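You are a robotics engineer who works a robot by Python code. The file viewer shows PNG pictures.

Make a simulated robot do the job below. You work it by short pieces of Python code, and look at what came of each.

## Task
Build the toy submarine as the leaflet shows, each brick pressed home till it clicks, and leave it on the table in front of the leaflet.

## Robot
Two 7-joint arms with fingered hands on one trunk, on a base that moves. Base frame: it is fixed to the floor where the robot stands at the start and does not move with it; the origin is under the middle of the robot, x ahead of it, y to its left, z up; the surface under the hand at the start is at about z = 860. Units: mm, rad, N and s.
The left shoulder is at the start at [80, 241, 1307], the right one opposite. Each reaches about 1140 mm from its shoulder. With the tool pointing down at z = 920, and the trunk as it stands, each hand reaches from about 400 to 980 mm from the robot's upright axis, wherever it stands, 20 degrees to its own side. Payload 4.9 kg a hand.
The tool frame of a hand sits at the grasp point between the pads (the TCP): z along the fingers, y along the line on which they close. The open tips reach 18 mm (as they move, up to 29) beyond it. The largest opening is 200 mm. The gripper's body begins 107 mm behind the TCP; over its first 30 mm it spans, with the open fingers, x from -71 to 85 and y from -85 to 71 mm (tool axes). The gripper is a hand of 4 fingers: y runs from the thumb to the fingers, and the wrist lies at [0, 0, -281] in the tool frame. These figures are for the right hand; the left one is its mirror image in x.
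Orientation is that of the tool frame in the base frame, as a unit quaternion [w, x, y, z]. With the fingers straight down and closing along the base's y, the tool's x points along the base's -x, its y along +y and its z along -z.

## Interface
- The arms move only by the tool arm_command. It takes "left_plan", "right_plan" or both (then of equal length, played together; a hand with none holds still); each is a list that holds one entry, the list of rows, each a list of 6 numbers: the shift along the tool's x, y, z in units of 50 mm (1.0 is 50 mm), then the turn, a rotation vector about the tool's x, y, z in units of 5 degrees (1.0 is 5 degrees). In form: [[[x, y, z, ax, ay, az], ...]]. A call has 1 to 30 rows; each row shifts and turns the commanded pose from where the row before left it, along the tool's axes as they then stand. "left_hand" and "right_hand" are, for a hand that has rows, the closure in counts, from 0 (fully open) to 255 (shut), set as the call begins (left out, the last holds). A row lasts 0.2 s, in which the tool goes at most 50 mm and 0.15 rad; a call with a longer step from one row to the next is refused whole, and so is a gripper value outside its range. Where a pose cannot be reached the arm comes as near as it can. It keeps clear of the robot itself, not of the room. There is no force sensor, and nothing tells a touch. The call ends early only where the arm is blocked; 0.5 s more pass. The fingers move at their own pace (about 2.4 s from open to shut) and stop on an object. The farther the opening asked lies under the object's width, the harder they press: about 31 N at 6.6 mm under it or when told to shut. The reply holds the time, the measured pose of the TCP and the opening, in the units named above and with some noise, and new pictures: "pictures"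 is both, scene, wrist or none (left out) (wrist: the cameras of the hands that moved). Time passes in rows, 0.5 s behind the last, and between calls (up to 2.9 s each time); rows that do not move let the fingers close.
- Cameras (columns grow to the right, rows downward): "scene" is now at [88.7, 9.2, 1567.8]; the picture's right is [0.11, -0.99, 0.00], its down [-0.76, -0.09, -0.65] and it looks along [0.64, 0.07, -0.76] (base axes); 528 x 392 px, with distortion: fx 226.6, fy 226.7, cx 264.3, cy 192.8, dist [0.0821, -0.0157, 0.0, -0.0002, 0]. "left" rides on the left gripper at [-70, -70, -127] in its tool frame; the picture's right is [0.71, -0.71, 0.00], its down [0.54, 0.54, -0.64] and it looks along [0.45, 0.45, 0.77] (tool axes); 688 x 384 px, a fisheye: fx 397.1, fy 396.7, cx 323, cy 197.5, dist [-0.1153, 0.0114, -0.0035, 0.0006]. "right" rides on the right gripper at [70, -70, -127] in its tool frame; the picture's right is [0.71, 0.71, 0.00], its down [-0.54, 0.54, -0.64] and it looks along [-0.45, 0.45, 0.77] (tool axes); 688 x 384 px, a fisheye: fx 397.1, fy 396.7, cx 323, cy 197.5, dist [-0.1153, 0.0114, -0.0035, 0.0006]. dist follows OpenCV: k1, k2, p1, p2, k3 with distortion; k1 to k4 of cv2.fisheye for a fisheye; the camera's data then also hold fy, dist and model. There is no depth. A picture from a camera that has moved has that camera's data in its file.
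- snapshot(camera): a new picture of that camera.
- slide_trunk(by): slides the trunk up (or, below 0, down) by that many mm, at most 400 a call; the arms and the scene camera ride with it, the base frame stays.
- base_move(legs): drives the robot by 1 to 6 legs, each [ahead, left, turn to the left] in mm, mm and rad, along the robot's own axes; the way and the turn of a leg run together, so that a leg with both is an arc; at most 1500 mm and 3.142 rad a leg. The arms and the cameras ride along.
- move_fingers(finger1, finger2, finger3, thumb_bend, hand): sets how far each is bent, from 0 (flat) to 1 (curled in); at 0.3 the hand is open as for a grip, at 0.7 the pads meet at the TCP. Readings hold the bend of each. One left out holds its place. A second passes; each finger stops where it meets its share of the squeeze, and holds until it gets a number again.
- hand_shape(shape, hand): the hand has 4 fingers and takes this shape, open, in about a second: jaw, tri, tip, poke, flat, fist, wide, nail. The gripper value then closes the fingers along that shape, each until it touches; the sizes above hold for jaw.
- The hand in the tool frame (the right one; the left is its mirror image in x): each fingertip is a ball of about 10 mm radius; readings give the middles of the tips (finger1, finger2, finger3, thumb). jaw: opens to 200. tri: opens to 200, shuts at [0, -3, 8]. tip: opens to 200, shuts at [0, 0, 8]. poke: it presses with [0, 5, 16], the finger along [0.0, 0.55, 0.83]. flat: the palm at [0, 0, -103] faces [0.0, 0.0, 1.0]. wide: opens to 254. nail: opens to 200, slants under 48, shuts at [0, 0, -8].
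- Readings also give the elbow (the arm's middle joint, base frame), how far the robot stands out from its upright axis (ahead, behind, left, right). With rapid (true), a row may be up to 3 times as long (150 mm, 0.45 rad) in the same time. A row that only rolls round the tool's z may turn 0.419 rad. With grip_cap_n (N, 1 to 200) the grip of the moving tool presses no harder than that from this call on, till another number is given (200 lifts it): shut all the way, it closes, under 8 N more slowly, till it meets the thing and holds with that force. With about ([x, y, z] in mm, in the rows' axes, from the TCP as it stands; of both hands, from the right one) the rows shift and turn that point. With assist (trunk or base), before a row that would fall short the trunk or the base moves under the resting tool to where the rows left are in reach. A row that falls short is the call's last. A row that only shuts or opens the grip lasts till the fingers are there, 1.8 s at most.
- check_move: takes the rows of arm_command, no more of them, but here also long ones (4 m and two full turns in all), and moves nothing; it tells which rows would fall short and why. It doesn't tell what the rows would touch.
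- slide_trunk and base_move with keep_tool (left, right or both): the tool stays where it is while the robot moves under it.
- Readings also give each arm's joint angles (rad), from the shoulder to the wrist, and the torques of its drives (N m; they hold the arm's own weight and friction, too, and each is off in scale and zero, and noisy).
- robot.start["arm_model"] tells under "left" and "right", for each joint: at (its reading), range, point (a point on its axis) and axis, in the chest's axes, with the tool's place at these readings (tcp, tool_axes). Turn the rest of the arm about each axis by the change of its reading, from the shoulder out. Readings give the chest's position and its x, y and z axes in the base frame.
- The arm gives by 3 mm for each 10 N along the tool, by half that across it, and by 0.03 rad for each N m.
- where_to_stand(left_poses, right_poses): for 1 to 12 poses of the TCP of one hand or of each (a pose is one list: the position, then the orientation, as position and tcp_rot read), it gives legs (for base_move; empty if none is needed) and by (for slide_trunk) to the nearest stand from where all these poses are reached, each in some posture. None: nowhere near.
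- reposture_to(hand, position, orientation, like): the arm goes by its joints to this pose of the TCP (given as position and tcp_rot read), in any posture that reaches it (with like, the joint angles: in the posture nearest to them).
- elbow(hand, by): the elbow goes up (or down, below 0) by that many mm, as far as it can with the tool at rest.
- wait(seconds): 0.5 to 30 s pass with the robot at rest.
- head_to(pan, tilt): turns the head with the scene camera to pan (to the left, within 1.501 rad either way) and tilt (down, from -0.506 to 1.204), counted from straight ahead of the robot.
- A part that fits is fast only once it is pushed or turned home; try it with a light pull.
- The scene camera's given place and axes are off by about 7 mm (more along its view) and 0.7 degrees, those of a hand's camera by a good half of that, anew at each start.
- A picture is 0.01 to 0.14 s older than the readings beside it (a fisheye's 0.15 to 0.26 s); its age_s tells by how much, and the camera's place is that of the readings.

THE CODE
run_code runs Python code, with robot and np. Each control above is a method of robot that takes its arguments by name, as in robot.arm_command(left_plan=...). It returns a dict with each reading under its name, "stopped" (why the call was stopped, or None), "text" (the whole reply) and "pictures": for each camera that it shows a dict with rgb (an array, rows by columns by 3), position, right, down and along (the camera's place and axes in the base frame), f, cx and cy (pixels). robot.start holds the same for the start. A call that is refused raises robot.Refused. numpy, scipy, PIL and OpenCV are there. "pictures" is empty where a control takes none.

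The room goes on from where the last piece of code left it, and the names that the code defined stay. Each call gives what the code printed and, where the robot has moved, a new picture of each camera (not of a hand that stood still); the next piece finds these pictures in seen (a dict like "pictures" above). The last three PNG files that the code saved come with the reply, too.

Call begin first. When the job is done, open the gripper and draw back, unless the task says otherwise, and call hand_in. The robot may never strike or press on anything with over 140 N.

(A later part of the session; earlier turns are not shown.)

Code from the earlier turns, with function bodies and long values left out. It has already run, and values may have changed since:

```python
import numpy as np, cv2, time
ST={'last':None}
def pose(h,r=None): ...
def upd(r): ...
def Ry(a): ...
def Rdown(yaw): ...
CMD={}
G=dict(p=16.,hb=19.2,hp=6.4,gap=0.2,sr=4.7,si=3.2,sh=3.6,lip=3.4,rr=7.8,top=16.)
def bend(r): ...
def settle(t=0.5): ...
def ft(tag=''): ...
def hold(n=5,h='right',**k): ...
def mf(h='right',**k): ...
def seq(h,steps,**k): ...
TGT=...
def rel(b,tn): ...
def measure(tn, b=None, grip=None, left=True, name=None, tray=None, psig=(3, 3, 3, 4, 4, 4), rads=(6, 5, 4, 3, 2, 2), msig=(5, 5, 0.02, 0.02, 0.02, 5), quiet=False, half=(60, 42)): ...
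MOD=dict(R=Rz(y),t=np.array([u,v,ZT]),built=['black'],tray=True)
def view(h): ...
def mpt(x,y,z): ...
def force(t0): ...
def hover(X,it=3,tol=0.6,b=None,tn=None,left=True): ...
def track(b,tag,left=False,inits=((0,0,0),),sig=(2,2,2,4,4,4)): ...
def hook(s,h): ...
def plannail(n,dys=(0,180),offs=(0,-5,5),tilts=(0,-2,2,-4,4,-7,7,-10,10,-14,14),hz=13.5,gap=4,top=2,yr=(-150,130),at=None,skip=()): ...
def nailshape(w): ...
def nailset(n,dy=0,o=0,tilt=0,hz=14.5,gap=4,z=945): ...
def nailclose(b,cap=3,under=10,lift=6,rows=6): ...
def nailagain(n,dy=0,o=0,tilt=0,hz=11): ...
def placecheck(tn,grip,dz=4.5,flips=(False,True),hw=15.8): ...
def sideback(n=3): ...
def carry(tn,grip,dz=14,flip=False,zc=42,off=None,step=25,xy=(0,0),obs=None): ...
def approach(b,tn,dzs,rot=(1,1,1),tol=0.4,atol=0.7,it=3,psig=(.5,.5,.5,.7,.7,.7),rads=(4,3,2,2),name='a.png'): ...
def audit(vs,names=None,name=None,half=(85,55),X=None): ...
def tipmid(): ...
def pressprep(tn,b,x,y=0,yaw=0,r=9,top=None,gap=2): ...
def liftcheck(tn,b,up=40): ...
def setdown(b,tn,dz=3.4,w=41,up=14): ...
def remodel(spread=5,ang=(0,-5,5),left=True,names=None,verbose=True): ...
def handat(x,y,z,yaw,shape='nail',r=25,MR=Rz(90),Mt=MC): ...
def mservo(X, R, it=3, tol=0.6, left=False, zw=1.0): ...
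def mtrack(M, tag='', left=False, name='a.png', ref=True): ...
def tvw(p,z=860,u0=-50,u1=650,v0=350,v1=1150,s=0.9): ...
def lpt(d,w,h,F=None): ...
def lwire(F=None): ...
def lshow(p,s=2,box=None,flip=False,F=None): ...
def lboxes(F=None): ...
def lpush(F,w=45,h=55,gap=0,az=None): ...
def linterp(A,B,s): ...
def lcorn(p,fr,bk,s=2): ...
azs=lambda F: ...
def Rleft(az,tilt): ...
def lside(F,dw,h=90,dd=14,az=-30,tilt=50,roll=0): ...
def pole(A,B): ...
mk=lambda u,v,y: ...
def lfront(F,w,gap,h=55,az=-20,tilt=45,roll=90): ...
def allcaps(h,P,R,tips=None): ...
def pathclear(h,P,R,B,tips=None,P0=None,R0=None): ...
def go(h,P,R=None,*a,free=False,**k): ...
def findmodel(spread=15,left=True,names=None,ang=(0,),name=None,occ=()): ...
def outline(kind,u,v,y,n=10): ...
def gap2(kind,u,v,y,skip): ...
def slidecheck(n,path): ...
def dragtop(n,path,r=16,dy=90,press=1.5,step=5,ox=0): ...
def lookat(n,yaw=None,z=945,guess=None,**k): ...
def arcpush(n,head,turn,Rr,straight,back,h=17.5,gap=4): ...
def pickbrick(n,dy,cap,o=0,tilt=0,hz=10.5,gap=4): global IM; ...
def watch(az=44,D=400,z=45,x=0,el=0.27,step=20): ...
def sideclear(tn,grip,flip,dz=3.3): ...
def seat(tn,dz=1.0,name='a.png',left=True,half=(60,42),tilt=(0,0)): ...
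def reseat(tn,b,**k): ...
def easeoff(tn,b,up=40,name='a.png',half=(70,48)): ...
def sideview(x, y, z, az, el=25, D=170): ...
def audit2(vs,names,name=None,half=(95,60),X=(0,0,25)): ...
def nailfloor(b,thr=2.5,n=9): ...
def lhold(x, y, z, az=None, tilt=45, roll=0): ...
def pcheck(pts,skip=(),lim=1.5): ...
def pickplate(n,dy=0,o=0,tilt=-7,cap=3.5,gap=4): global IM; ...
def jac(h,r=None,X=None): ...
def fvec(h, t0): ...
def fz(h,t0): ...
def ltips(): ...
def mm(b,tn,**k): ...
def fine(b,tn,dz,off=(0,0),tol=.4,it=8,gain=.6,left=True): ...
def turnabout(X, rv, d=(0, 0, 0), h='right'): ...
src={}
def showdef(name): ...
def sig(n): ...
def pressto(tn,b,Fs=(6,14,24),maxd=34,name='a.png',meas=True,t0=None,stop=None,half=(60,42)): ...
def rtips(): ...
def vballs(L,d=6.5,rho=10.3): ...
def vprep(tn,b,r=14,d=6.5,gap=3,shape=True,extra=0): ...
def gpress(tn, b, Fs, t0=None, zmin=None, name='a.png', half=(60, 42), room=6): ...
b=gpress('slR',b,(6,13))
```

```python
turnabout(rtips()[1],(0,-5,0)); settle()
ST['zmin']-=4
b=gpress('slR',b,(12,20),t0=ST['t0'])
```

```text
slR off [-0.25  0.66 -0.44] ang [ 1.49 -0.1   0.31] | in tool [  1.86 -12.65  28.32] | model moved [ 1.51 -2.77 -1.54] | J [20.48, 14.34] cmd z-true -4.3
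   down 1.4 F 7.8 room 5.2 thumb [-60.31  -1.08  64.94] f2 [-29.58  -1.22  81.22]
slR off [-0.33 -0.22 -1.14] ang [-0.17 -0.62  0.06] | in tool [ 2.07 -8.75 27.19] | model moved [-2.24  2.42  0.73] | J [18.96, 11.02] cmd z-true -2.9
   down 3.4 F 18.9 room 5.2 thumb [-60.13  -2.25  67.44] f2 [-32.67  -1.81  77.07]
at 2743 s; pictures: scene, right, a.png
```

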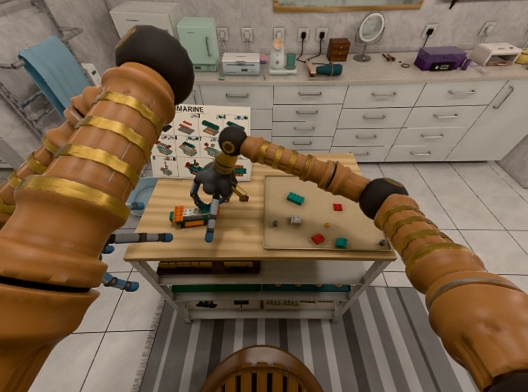

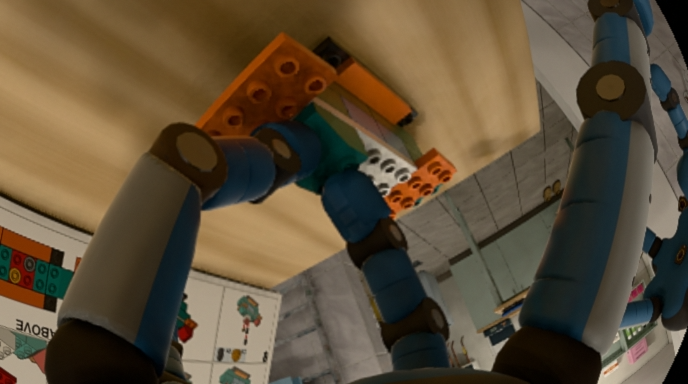

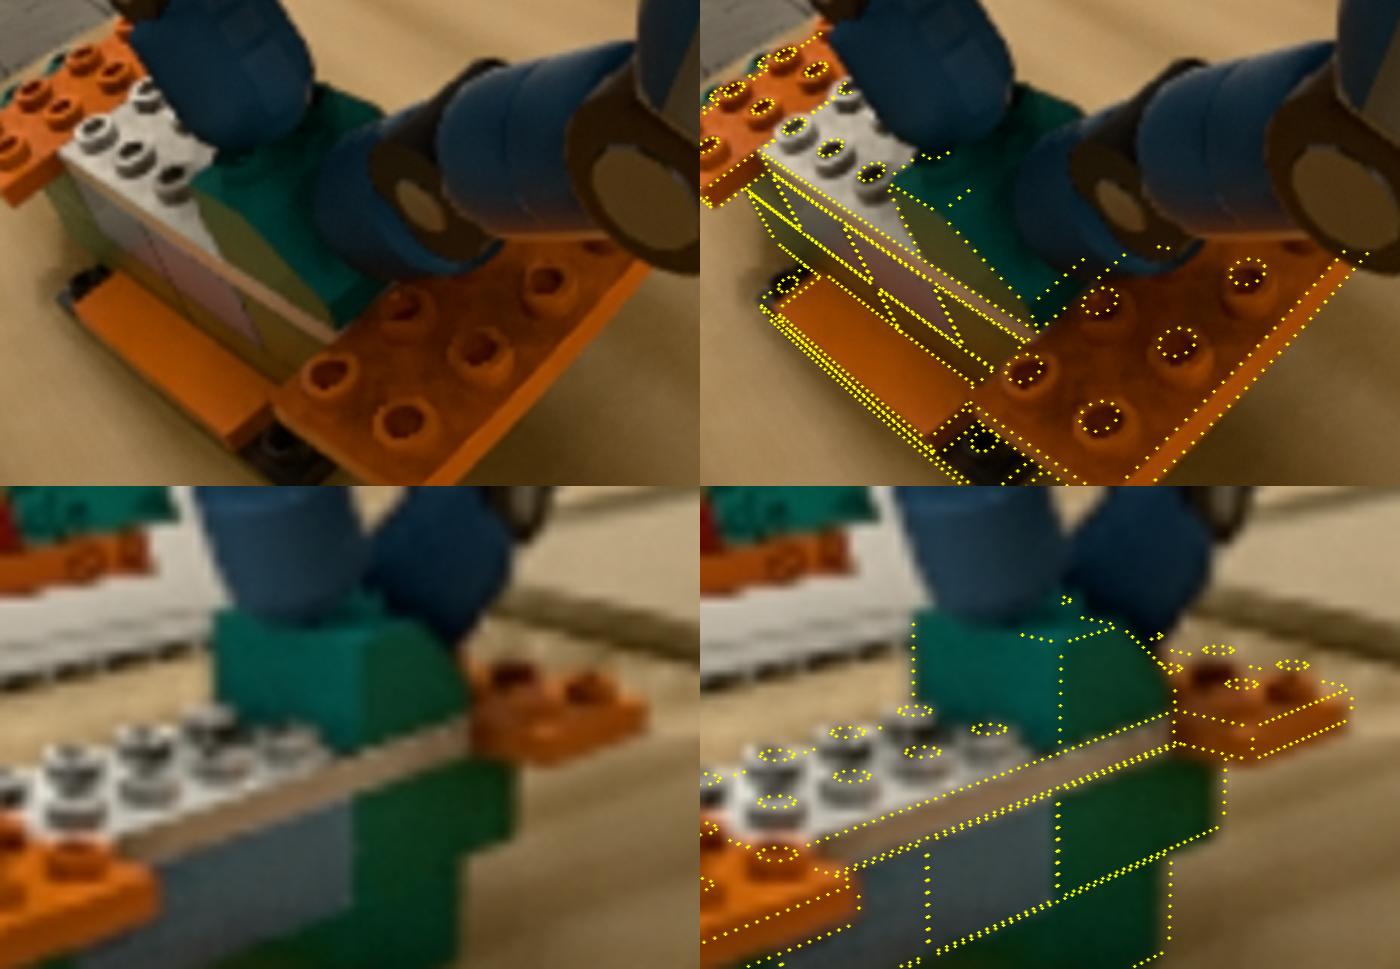

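```python
def easeup(up=40):
    for i in range(20):
        F=force(ST['t0'])
        if F<1.5: break
        seq('right',[[0,0,float(np.clip(F/6,1.5,3))]])
    seq('right',[[0,0,1.5],[0,0,2],[0,0,2],[0,0,4.5]]); seq('right',[[0,0,10],[0,0,up-20]]); settle()
easeup()
vs=findmodel(spread=10)
b=seat('slR',0.3,half=(70,48))
audit2([view('right'),view('left')],['deck','orR','t23R','orF'],None)
```

```text
model scores [102, 82, 78, 13] final 109 moved [ 0.48 -0.09] at [146.58 680.07 860.78] yaw 97.8
slR off [-0.26  0.27  0.17] ang [ 0.45 -0.03  0.  ] | in tool [  1.97 -26.8   68.07] | model moved [0.03 0.15 0.01] | J [21.63, 16.82] cmd z-true -2.0
deck   [ 0.27  0.04 -0.06] [-0.24 -0.15  0.12]
orR    [-0.2   0.18  0.24] [ 0.1   0.51 -0.1 ]
t23R   [ 0.09 -0.18  0.12] [ 0.26 -0.09  0.57]
orF    [ 0.07  0.03 -0.  ] [-0.22  0.03 -0.39]
at 2747 s; pictures: scene, right, a.png
```

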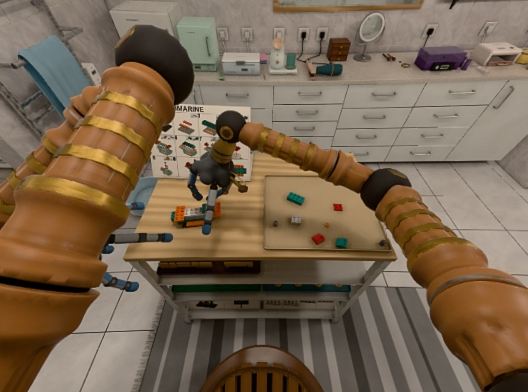

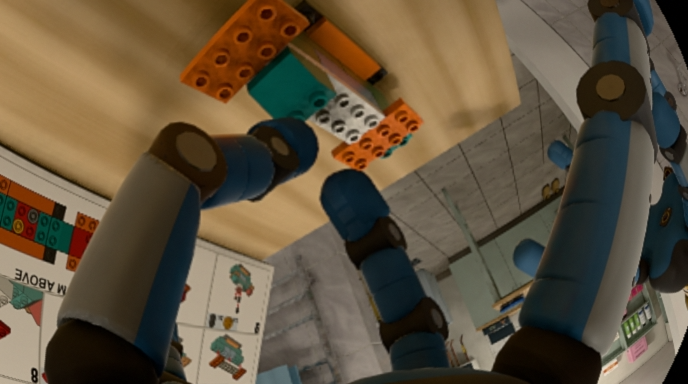

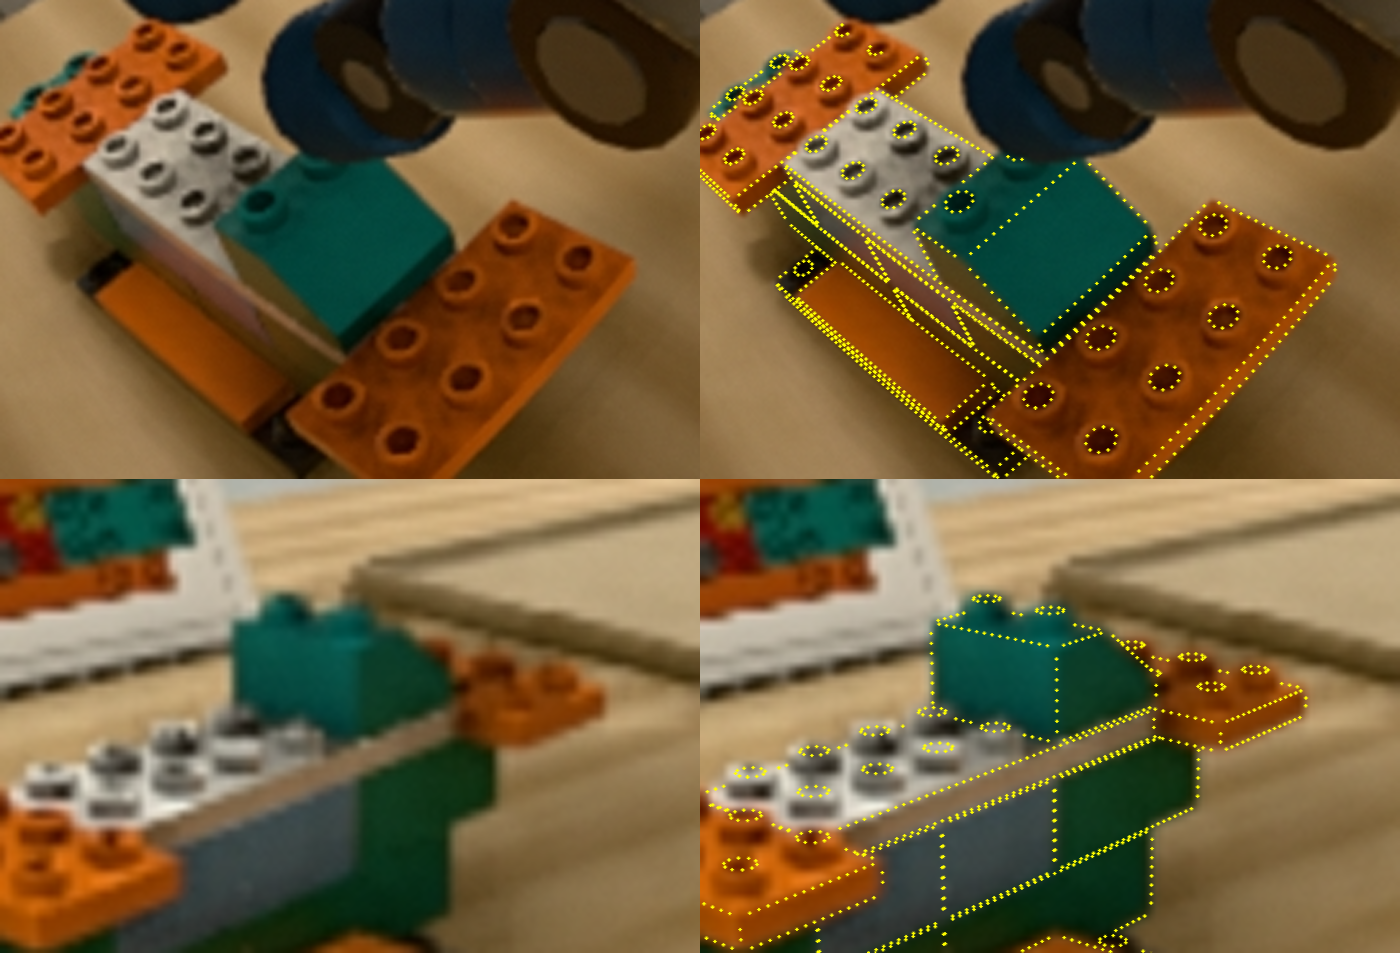

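```python
MOD['built'].append('slR')
path=[(256,230,62),(264,150,66),(268,75,70)]
slidecheck('t24C',path)
plannail('t24C',dys=(0,),offs=(0,),tilts=(-4,-6,-8),hz=13,at=(268,75,70),top=3)
plannail('t24C',dys=(0,),offs=(0,),tilts=(-4,-6,-8),hz=13,at=(268,75,59),top=3)
showdef('ppose'); showdef('relocate'); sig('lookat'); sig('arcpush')
```

```text
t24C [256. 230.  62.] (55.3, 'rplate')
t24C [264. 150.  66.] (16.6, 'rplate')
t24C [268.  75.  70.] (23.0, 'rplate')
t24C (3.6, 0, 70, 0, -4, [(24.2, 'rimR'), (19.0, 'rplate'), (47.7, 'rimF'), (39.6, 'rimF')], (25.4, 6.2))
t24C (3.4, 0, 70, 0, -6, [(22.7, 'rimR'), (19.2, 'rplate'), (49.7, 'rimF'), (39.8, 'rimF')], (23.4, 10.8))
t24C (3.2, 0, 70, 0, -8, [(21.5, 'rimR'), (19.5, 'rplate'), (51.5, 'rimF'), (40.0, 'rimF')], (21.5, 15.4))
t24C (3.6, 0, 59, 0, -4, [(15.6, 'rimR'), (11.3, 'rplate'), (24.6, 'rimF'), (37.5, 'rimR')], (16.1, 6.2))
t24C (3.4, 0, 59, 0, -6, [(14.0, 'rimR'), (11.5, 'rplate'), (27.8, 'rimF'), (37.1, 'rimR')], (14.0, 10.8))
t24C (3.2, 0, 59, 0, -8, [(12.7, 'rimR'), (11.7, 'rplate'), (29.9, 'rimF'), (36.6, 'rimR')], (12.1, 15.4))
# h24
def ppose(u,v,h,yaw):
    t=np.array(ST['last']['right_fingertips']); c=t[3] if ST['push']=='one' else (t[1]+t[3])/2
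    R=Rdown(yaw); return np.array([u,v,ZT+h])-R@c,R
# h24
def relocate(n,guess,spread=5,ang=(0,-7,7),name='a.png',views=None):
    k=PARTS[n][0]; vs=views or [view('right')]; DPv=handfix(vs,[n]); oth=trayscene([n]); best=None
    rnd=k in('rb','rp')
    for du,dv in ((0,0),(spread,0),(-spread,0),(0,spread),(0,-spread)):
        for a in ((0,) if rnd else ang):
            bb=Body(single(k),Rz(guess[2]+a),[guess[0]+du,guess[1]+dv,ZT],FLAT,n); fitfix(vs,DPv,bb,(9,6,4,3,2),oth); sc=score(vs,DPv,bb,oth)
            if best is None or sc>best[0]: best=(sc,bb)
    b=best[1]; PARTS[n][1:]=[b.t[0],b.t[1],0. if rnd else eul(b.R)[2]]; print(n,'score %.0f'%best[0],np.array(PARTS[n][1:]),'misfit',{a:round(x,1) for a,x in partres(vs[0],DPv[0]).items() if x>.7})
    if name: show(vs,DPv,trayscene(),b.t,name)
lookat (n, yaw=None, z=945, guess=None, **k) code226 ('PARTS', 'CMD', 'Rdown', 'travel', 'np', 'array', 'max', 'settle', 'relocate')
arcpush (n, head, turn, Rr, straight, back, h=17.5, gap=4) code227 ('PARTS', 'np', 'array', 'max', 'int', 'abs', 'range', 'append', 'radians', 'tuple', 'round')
at 2747 s; pictures: none, as the robot has not moved
```

```python
go('right',CMD['right'][0]+[0,-20,25],quiet=True,step=25)
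go('right',[200,420,1000],Rdown(-20),quiet=True)
lookat('t24C',yaw=-31)
dragtop('t24C',path,r=16,dy=-90)
```

```text
t24C score 101 [237.9  299.34  59.42] misfit {}
pusher [[151.0, 0.4, -19.0], [-0.3, 17.2, 7.3], [-140.9, -0.3, -10.9], [-0.2, -17.7, 8.3]]
gap [0.0, 0.67, 0.0, 0.68] f2 [-0.3, 17.2, 7.3] th [-0.6, -15.4, 8.9]
servo 2 true-P [0.1  0.6  0.36] [1.27, 21.81, 17.14, 2.84] misfit {}
down 10 F 8.4 true-P [ 0.52  0.23 -0.19]
  at (256, 230, 62) true-P [ 0.95  1.59 -1.08]
  at (264, 150, 66) true-P [ 0.31  2.16 -0.25]
  at (268, 75, 70) true-P [ 0.16  0.34 -1.18]
t24C score 85 [264.2   73.88  65.13] misfit {}
at 2781 s; pictures: scene, right, a.png
```

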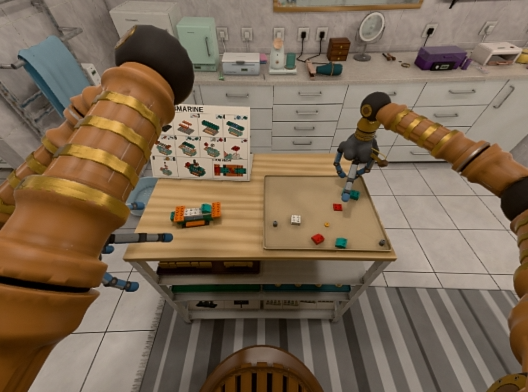

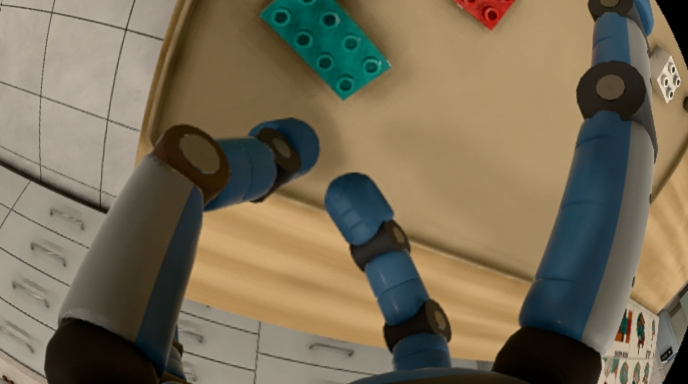

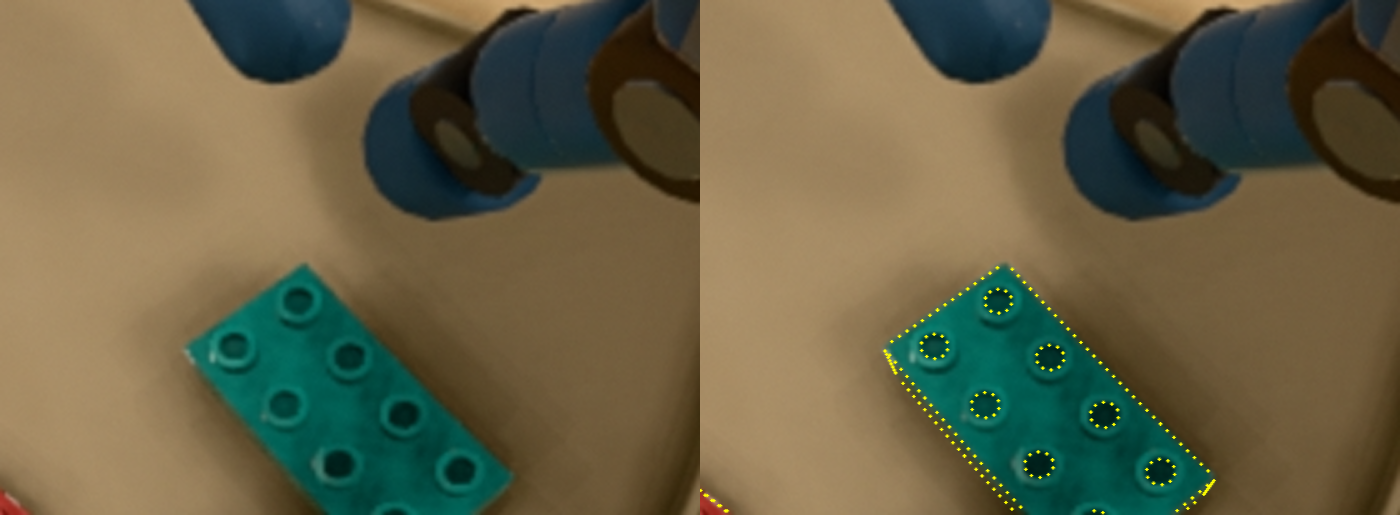

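```python
c=plannail('t24C',dys=(0,),offs=(0,),tilts=(-5,),hz=13)
assert c[0]>2
b=pickbrick('t24C',0,4.5,o=0,tilt=-5,hz=13)
seq('right',[[0,0,6]]+[[0,0,10]]*7); settle()
b=track(b,'lifted')
placecheck('top',b.grip,flips=(0,))
```

```text
t24C (3.5, 0, 65, 0, -5, [(21.2, 'rimR'), (16.1, 'rplate'), (41.5, 'rimF'), (41.3, 'rimR')], (21.8, 8.5))
fit {('r0', 't24C'): (182, 0.2), ('r0', 'tray'): (204, 0.24)}
t24C at [264.2   73.81 865.5 ] [-0.   -0.   65.03] moved [-0.   -0.07 -0.1 ] | hand -cmd [-0.63 -1.99  2.42] dp [-0.08 -0.6  -0.19 -0.05 -0.03  0.03]
servo 1 true-P [-0.78 -0.12 -0.78] [1.0, 23.02, 17.32, 1.59] misfit {}
servo 2 true-P [0.19 0.28 0.26] [0.82, 22.55, 17.4, 1.64] misfit {}
open t 2798.7 sc 108 z -0.2 in tool [ 1.44 -0.09  5.24] rot 0 tips [30.3 -8.8] [-30.6  -7.4] ball h 13.2 J [22.55, 17.4]
pinch t 2800.7 sc 97 z -0.2 in tool [ 1.41 -0.07  5.22] rot [ 0.05 -0.09  0.1 ] tips [23.7 -7.5] [-21.9  -7.8] ball h 12.8 J [23.05, 17.18]
 2800.7 nail 26.5 [0.21, 0.7, 0.13, 0.6] [[124.9, 0.3, 2.1], [0.0, 23.7, -7.5], [-133.3, -0.7, -2.1], [0.5, -21.9, -7.8]]
up t 2801.5 sc 93 z 5.6 in tool [ 1.45 -0.1   5.16] rot [ 0.08 -0.04  0.07] tips [23.7 -7.5] [-21.9  -7.8] ball h 18.4 J [23.13, 17.63]
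wait t 2802.7 sc 92 z 10.6 in tool [ 1.44 -0.12  5.16] rot [0.11 0.01 0.05] tips [23.7 -7.5] [-21.9  -7.8] ball h 23.4 J [22.77, 17.36]
wait2 t 2804.2 sc 97 z 10.6 in tool [ 1.43 -0.1   5.17] rot [ 0.05 -0.03  0.06] tips [23.7 -7.5] [-21.9  -7.8] ball h 23.4 J [22.94, 17.31]
lifted t 2806.7 sc 102 z 85.6 in tool [1.36 0.01 5.29] rot [-0.05 -0.04  0.12] tips [23.7 -7.5] [-21.9  -7.8] ball h 98.6 J [22.84, 17.71]
top 0 [-0.14 -4.93 97.65] [[(12.2, 'MorR'), (5.0, 'Mdeck'), (39.1, 'Mt23F'), (5.1, 'Mdeck')], [(26.2, 'MorR'), (8.8, 'Mdeck'), (55.0, 'Mt23F'), (8.9, 'Mdeck')]]
at 2807 s; pictures: scene, right, b.png
```

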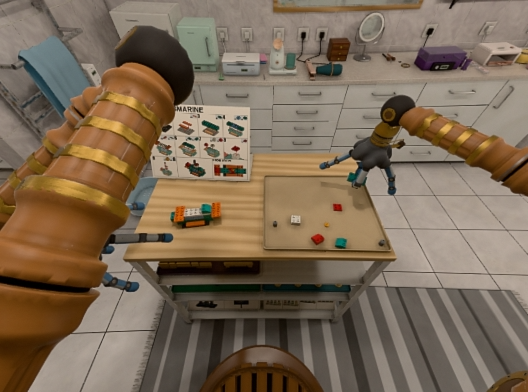

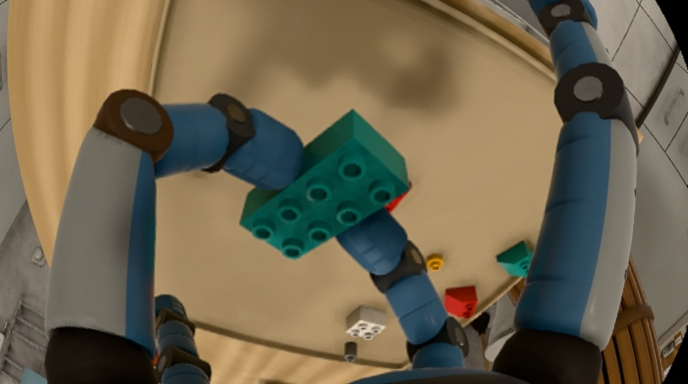

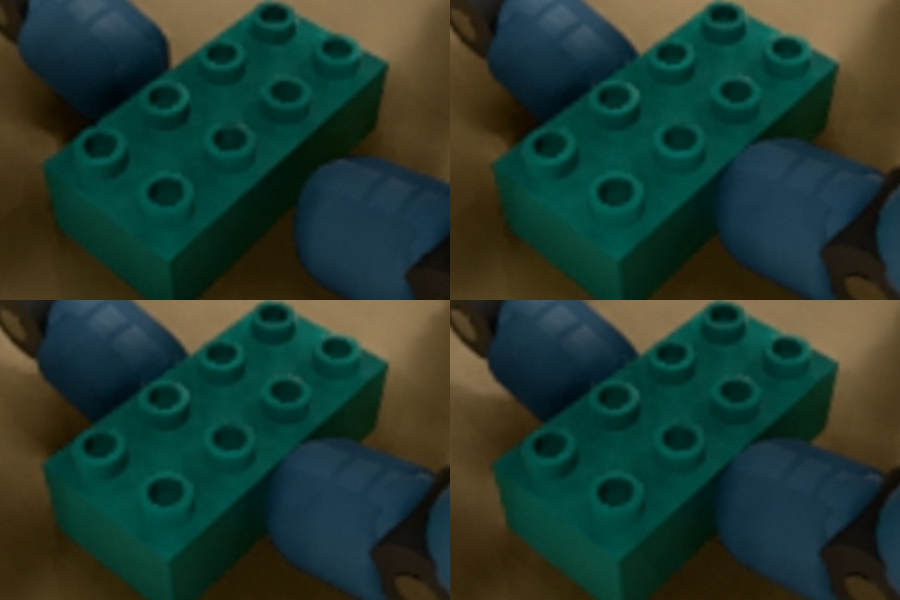

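```python
ft(); sideclear('top',b.grip,0)
watch(44,410,x=0,z=60)
ST['off']=np.array([0,-1.,0])
b=carry('top',b.grip,dz=30,flip=0,zc=95,xy=(4,0),step=18)
b=approach(b,'top',((26,2.5,0),),it=2)
```

```text
2806.7 nail 26.5 [0.21, 0.7, 0.13, 0.6] [[124.9, 0.3, 2.1], [0.0, 23.7, -7.5], [-133.3, -0.7, -2.1], [0.5, -21.9, -7.8]]
side clearance [(11.7, 'MorR'), (46.9, 'Mt23F')]
left err [0.03 2.31 0.99] [(78.6, 'table', 'th')]
top off [ 1.07  1.21 30.24] ang [ 0.62  0.25 -0.38] | in tool [ 1.46 -0.29  4.86] | model moved [-0.03  0.99  0.34] | J [25.28, 17.2] cmd z-true 0.2
top off [ 1.95  0.27 26.06] ang [0.14 0.14 0.16] | in tool [ 1.46 -0.25  4.9 ] | model moved [ 0.32 -0.57 -0.03] | J [24.69, 17.04] cmd z-true 0.1
top off [ 2.99 -0.51 26.34] ang [0.15 0.16 0.16] | in tool [ 1.48 -0.29  4.86] | model moved [ 0.07 -0.59 -0.1 ] | J [24.99, 17.0] cmd z-true -0.2
at 2821 s; pictures: scene, right, left, a.png
```

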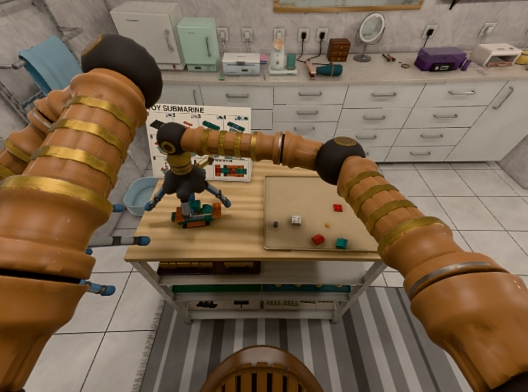

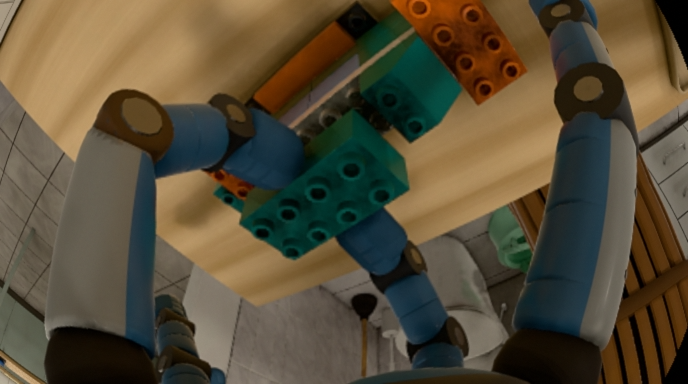

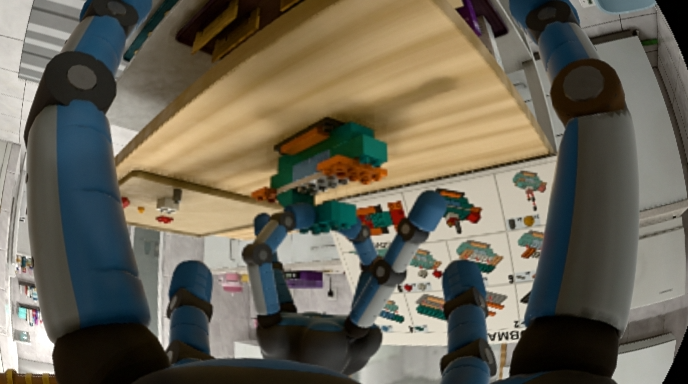

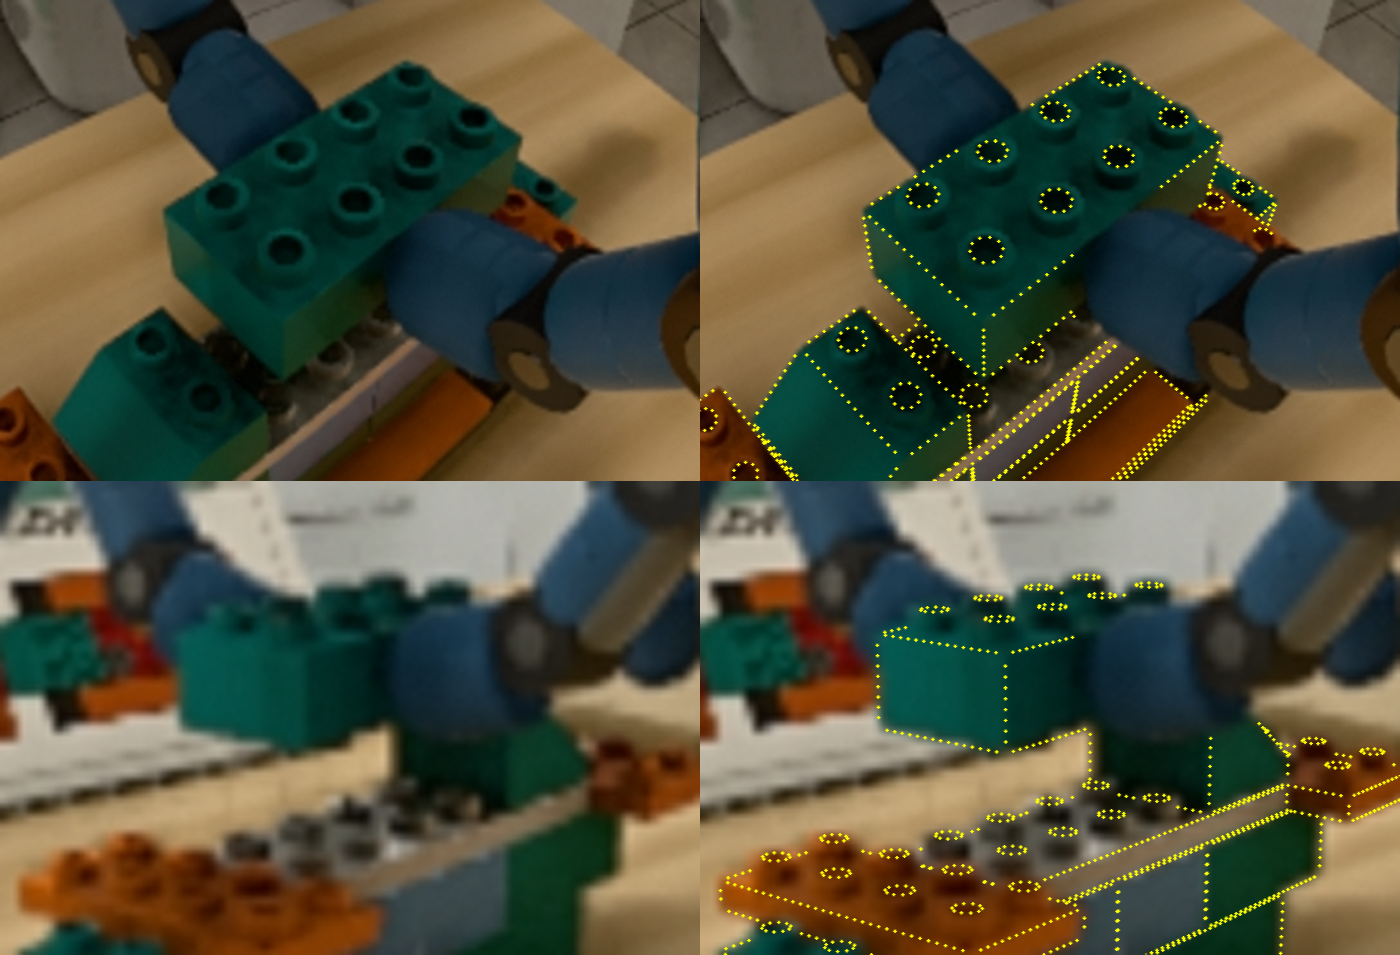

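```python
b=approach(b,'top',((15,2.2,0),(7.5,1.0,0)),it=2)
b=fine(b,'top',6,off=(0.2,0),tol=.35,it=5)
t,e=rel(b,'top')
assert np.abs(t[:2]).max()<.7 and np.abs(e).max()<1.2
b=setdown(b,'top',dz=2.8,w=41,up=18)
```

```text
top off [ 2.28  0.5  14.97] ang [0.15 0.04 0.2 ] | in tool [ 1.52 -0.34  4.78] | model moved [-1.11 -0.04 -0.05] | J [24.8, 17.06] cmd z-true -0.1
top off [ 2.29  0.45 14.99] ang [0.13 0.02 0.19] | in tool [ 1.52 -0.36  4.76] | model moved [-0.02 -0.01  0.  ] | J [24.85, 17.07] cmd z-true -0.1
top off [ 0.51 -0.64  7.73] ang [-0.01 -0.02 -0.09] | in tool [ 1.73 -0.48  4.61] | model moved [0.33 0.92 0.04] | J [24.5, 17.14] cmd z-true -0.2
top off [ 0.44 -0.84  7.51] ang [-0.86 -0.01 -0.2 ] | in tool [ 1.84 -0.55  4.85] | model moved [-0.06 -0.11 -0.02] | J [24.78, 17.25] cmd z-true -0.3
top off [1.02 0.5  5.88] ang [-1.29 -0.08 -0.3 ] | in tool [ 1.74 -0.6   4.94] | model moved [ 0.73 -0.28 -0.06] | J [24.64, 17.32] cmd z-true 0.3
top off [0.27 0.06 6.47] ang [-0.54 -0.03 -0.11] | in tool [ 1.71 -0.61  4.71] | model moved [ 0.24 -0.19 -0.03] | J [24.93, 17.08] cmd z-true 0.0
top off [0.56 0.55 4.13] ang [-0.01  0.11 -0.22] | in tool [ 1.72 -0.48  4.48] | model moved [-0.33 -0.38  0.04] | J [24.26, 16.95] cmd z-true -1.1
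top off [-0.05 -0.04  3.58] ang [-0.3  -0.03  0.08] | in tool [ 3.63 -1.01 22.03] | model moved [-0.76 -0.34 -0.02] | J [24.52, 17.09] cmd z-true -0.2
at 2831 s; pictures: scene, right, a.png
```

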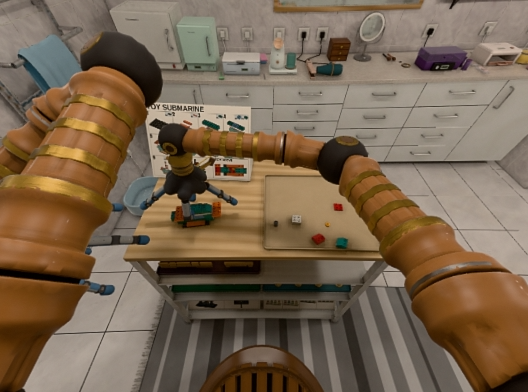

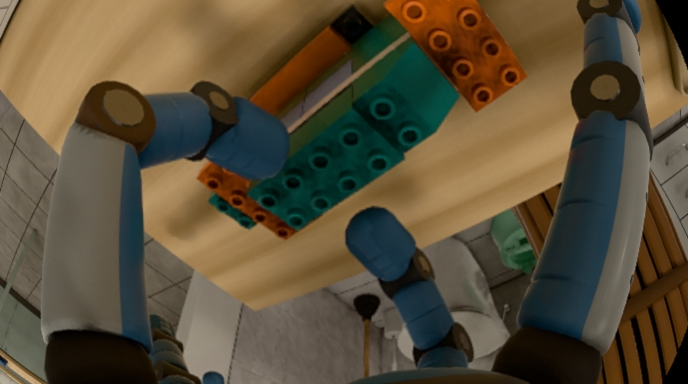

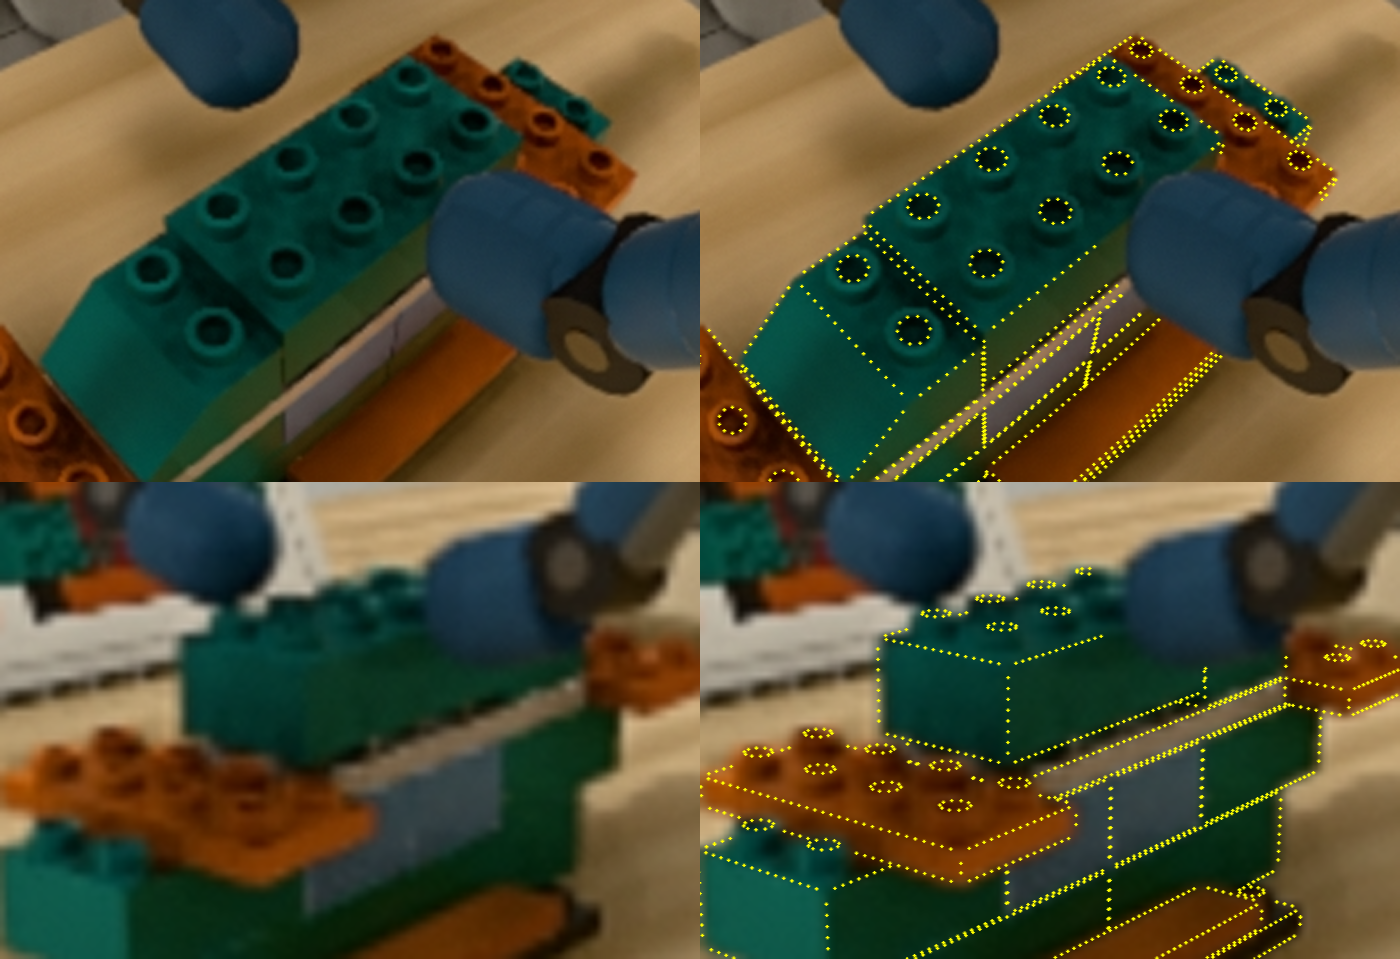

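```python
b=pressprep('top',b,0,0,yaw=-90,r=15.5)
b=gpress('top',b,(8,22,36,48),room=10)
```

```text
[0.09, 0.67, 0.07, 0.67] f2 [-0.4, 17.8, 8.1] th [0.1, -17.3, 8.1]
top off [-0.42  0.23  3.73] ang [-0.1   0.24 -0.05] | in tool [ 0.74  1.8  58.33] | model moved [0.54 1.82 0.04] | J [25.38, 16.7] cmd z-true -0.1
top off [-0.48  0.51  3.77] ang [ 0.3   0.29 -0.18] | in tool [-0.36 -0.24 44.15] | model moved [-0.55 -0.29  0.01] | J [25.62, 16.76] cmd z-true -0.1
top off [-0.45  0.66  3.83] ang [ 0.76  0.35 -0.17] | in tool [ 0.42 -0.36 44.65] | model moved [ 0.88 -0.5  -0.03] | J [25.34, 16.58] cmd z-true -0.6
tips at [ 0.28  0.13 91.58]
top off [-0.03  0.16  3.13] ang [-0.29 -0.16  0.  ] | in tool [ 0.26 -1.66 38.19] | model moved [-0.32 -1.98 -0.18] | J [23.12, 14.57] cmd z-true -2.0
   down 8.5 F 6.7 room 9.9 thumb [-16.04  -0.08  85.74] f2 [18.66  0.45 85.8 ]
top off [-0.05  0.38  2.53] ang [ 0.43 -0.74 -0.11] | in tool [ 0.67  1.66 37.12] | model moved [0.17 0.97 0.04] | J [18.58, 10.27] cmd z-true -7.9
   down 16.1 F 21.0 room 7.1 thumb [-15.56   1.04  84.17] f2 [15.25 -0.12 85.93]
top off [-0.55  0.13  0.85] ang [-0.63 -0.28  0.18] | in tool [ 0.73 -1.64 36.31] | model moved [ 0.13 -0.59  0.01] | J [14.14, 3.33] cmd z-true -13.3
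   down 24.0 F 44.2 room 4.6 thumb [-14.23  -0.1   81.15] f2 [15.37 -0.4  80.96]
top off [-0.45  0.1   0.51] ang [-0.41 -0.12  0.06] | in tool [ 0.74 -1.34 36.71] | model moved [-0.1   0.23 -0.01] | J [12.53, 2.11] cmd z-true -14.7
   down 25.3 F 48.2 room 4.6 thumb [-14.36  -0.13  81.23] f2 [15.24 -0.44 80.98]
at 2853 s; pictures: scene, right, a.png
```

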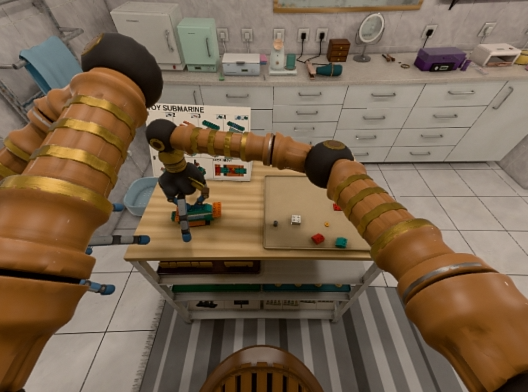

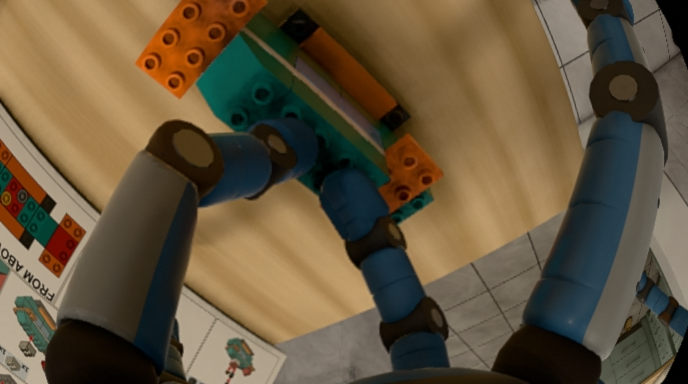

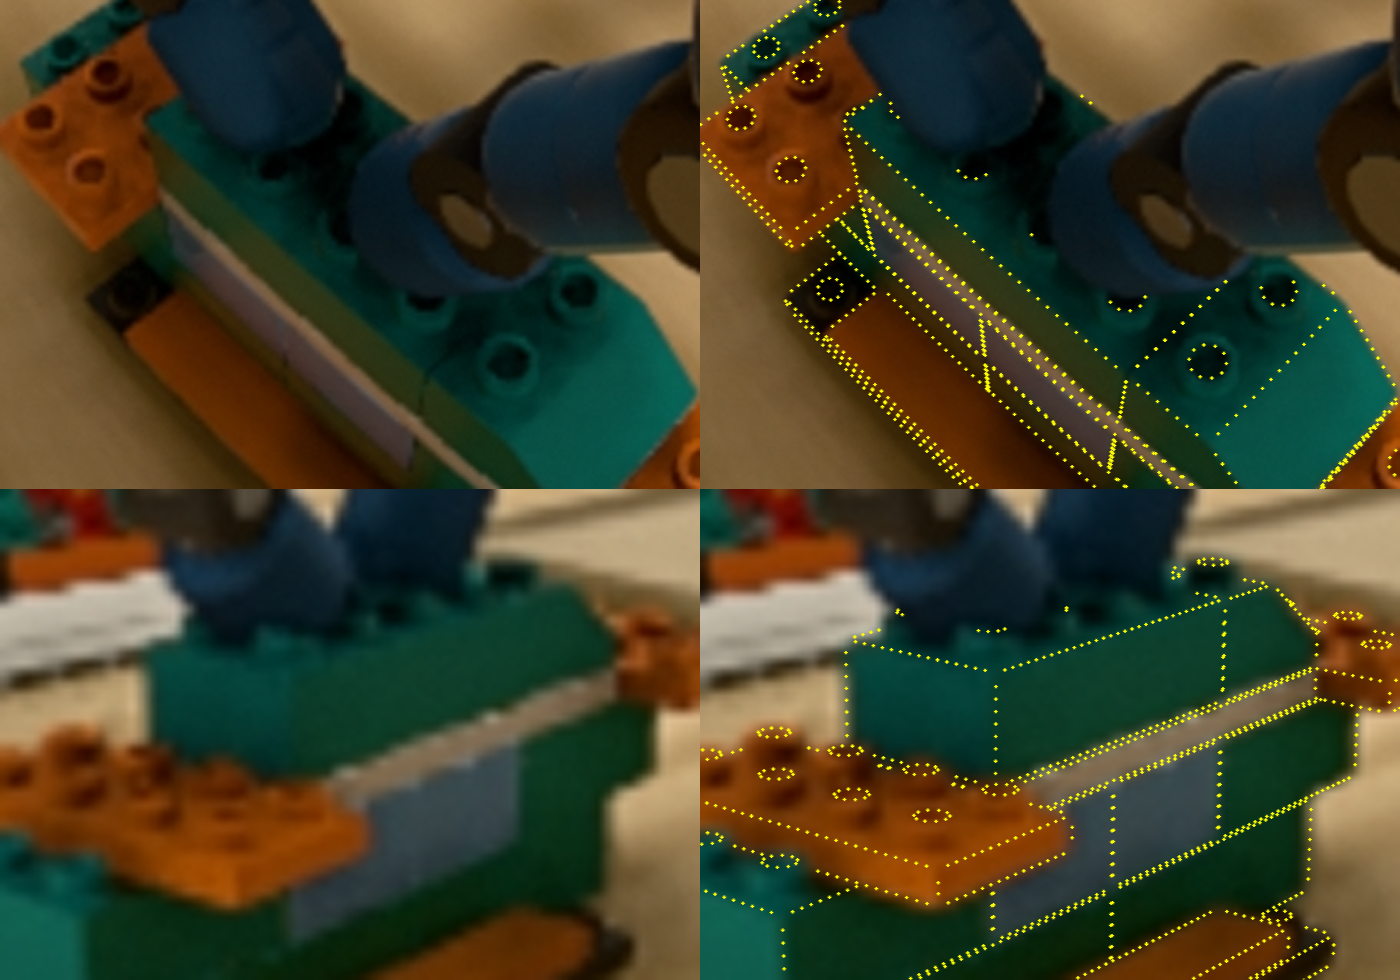

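```python
b=gpress('top',b,(56,),t0=ST['t0'])
easeup(35)
vs=findmodel(spread=10)
b=seat('top',0.2,half=(70,48))
```

```text
top off [-0.29 -0.04  0.18] ang [-0.47  0.26 -0.08] | in tool [ 0.73 -0.45 35.05] | model moved [-0.21  0.72 -0.11] | J [8.87, -1.11] cmd z-true -18.7
   down 6.0 F 59.0 room 5.0 thumb [-14.82  -1.67  81.55] f2 [15.47 -0.78 81.63]
model scores [75, 55, 50, 20] final 90 moved [-0.93 -0.18] at [145.57 679.62 860.77] yaw 97.9
top off [-0.22  0.14  0.3 ] ang [-0.23 -0.32 -0.04] | in tool [ 1.29 -0.41 73.68] | model moved [-0.01  0.16  0.01] | J [25.16, 16.64] cmd z-true -0.2
at 2863 s; pictures: scene, right, a.png
```

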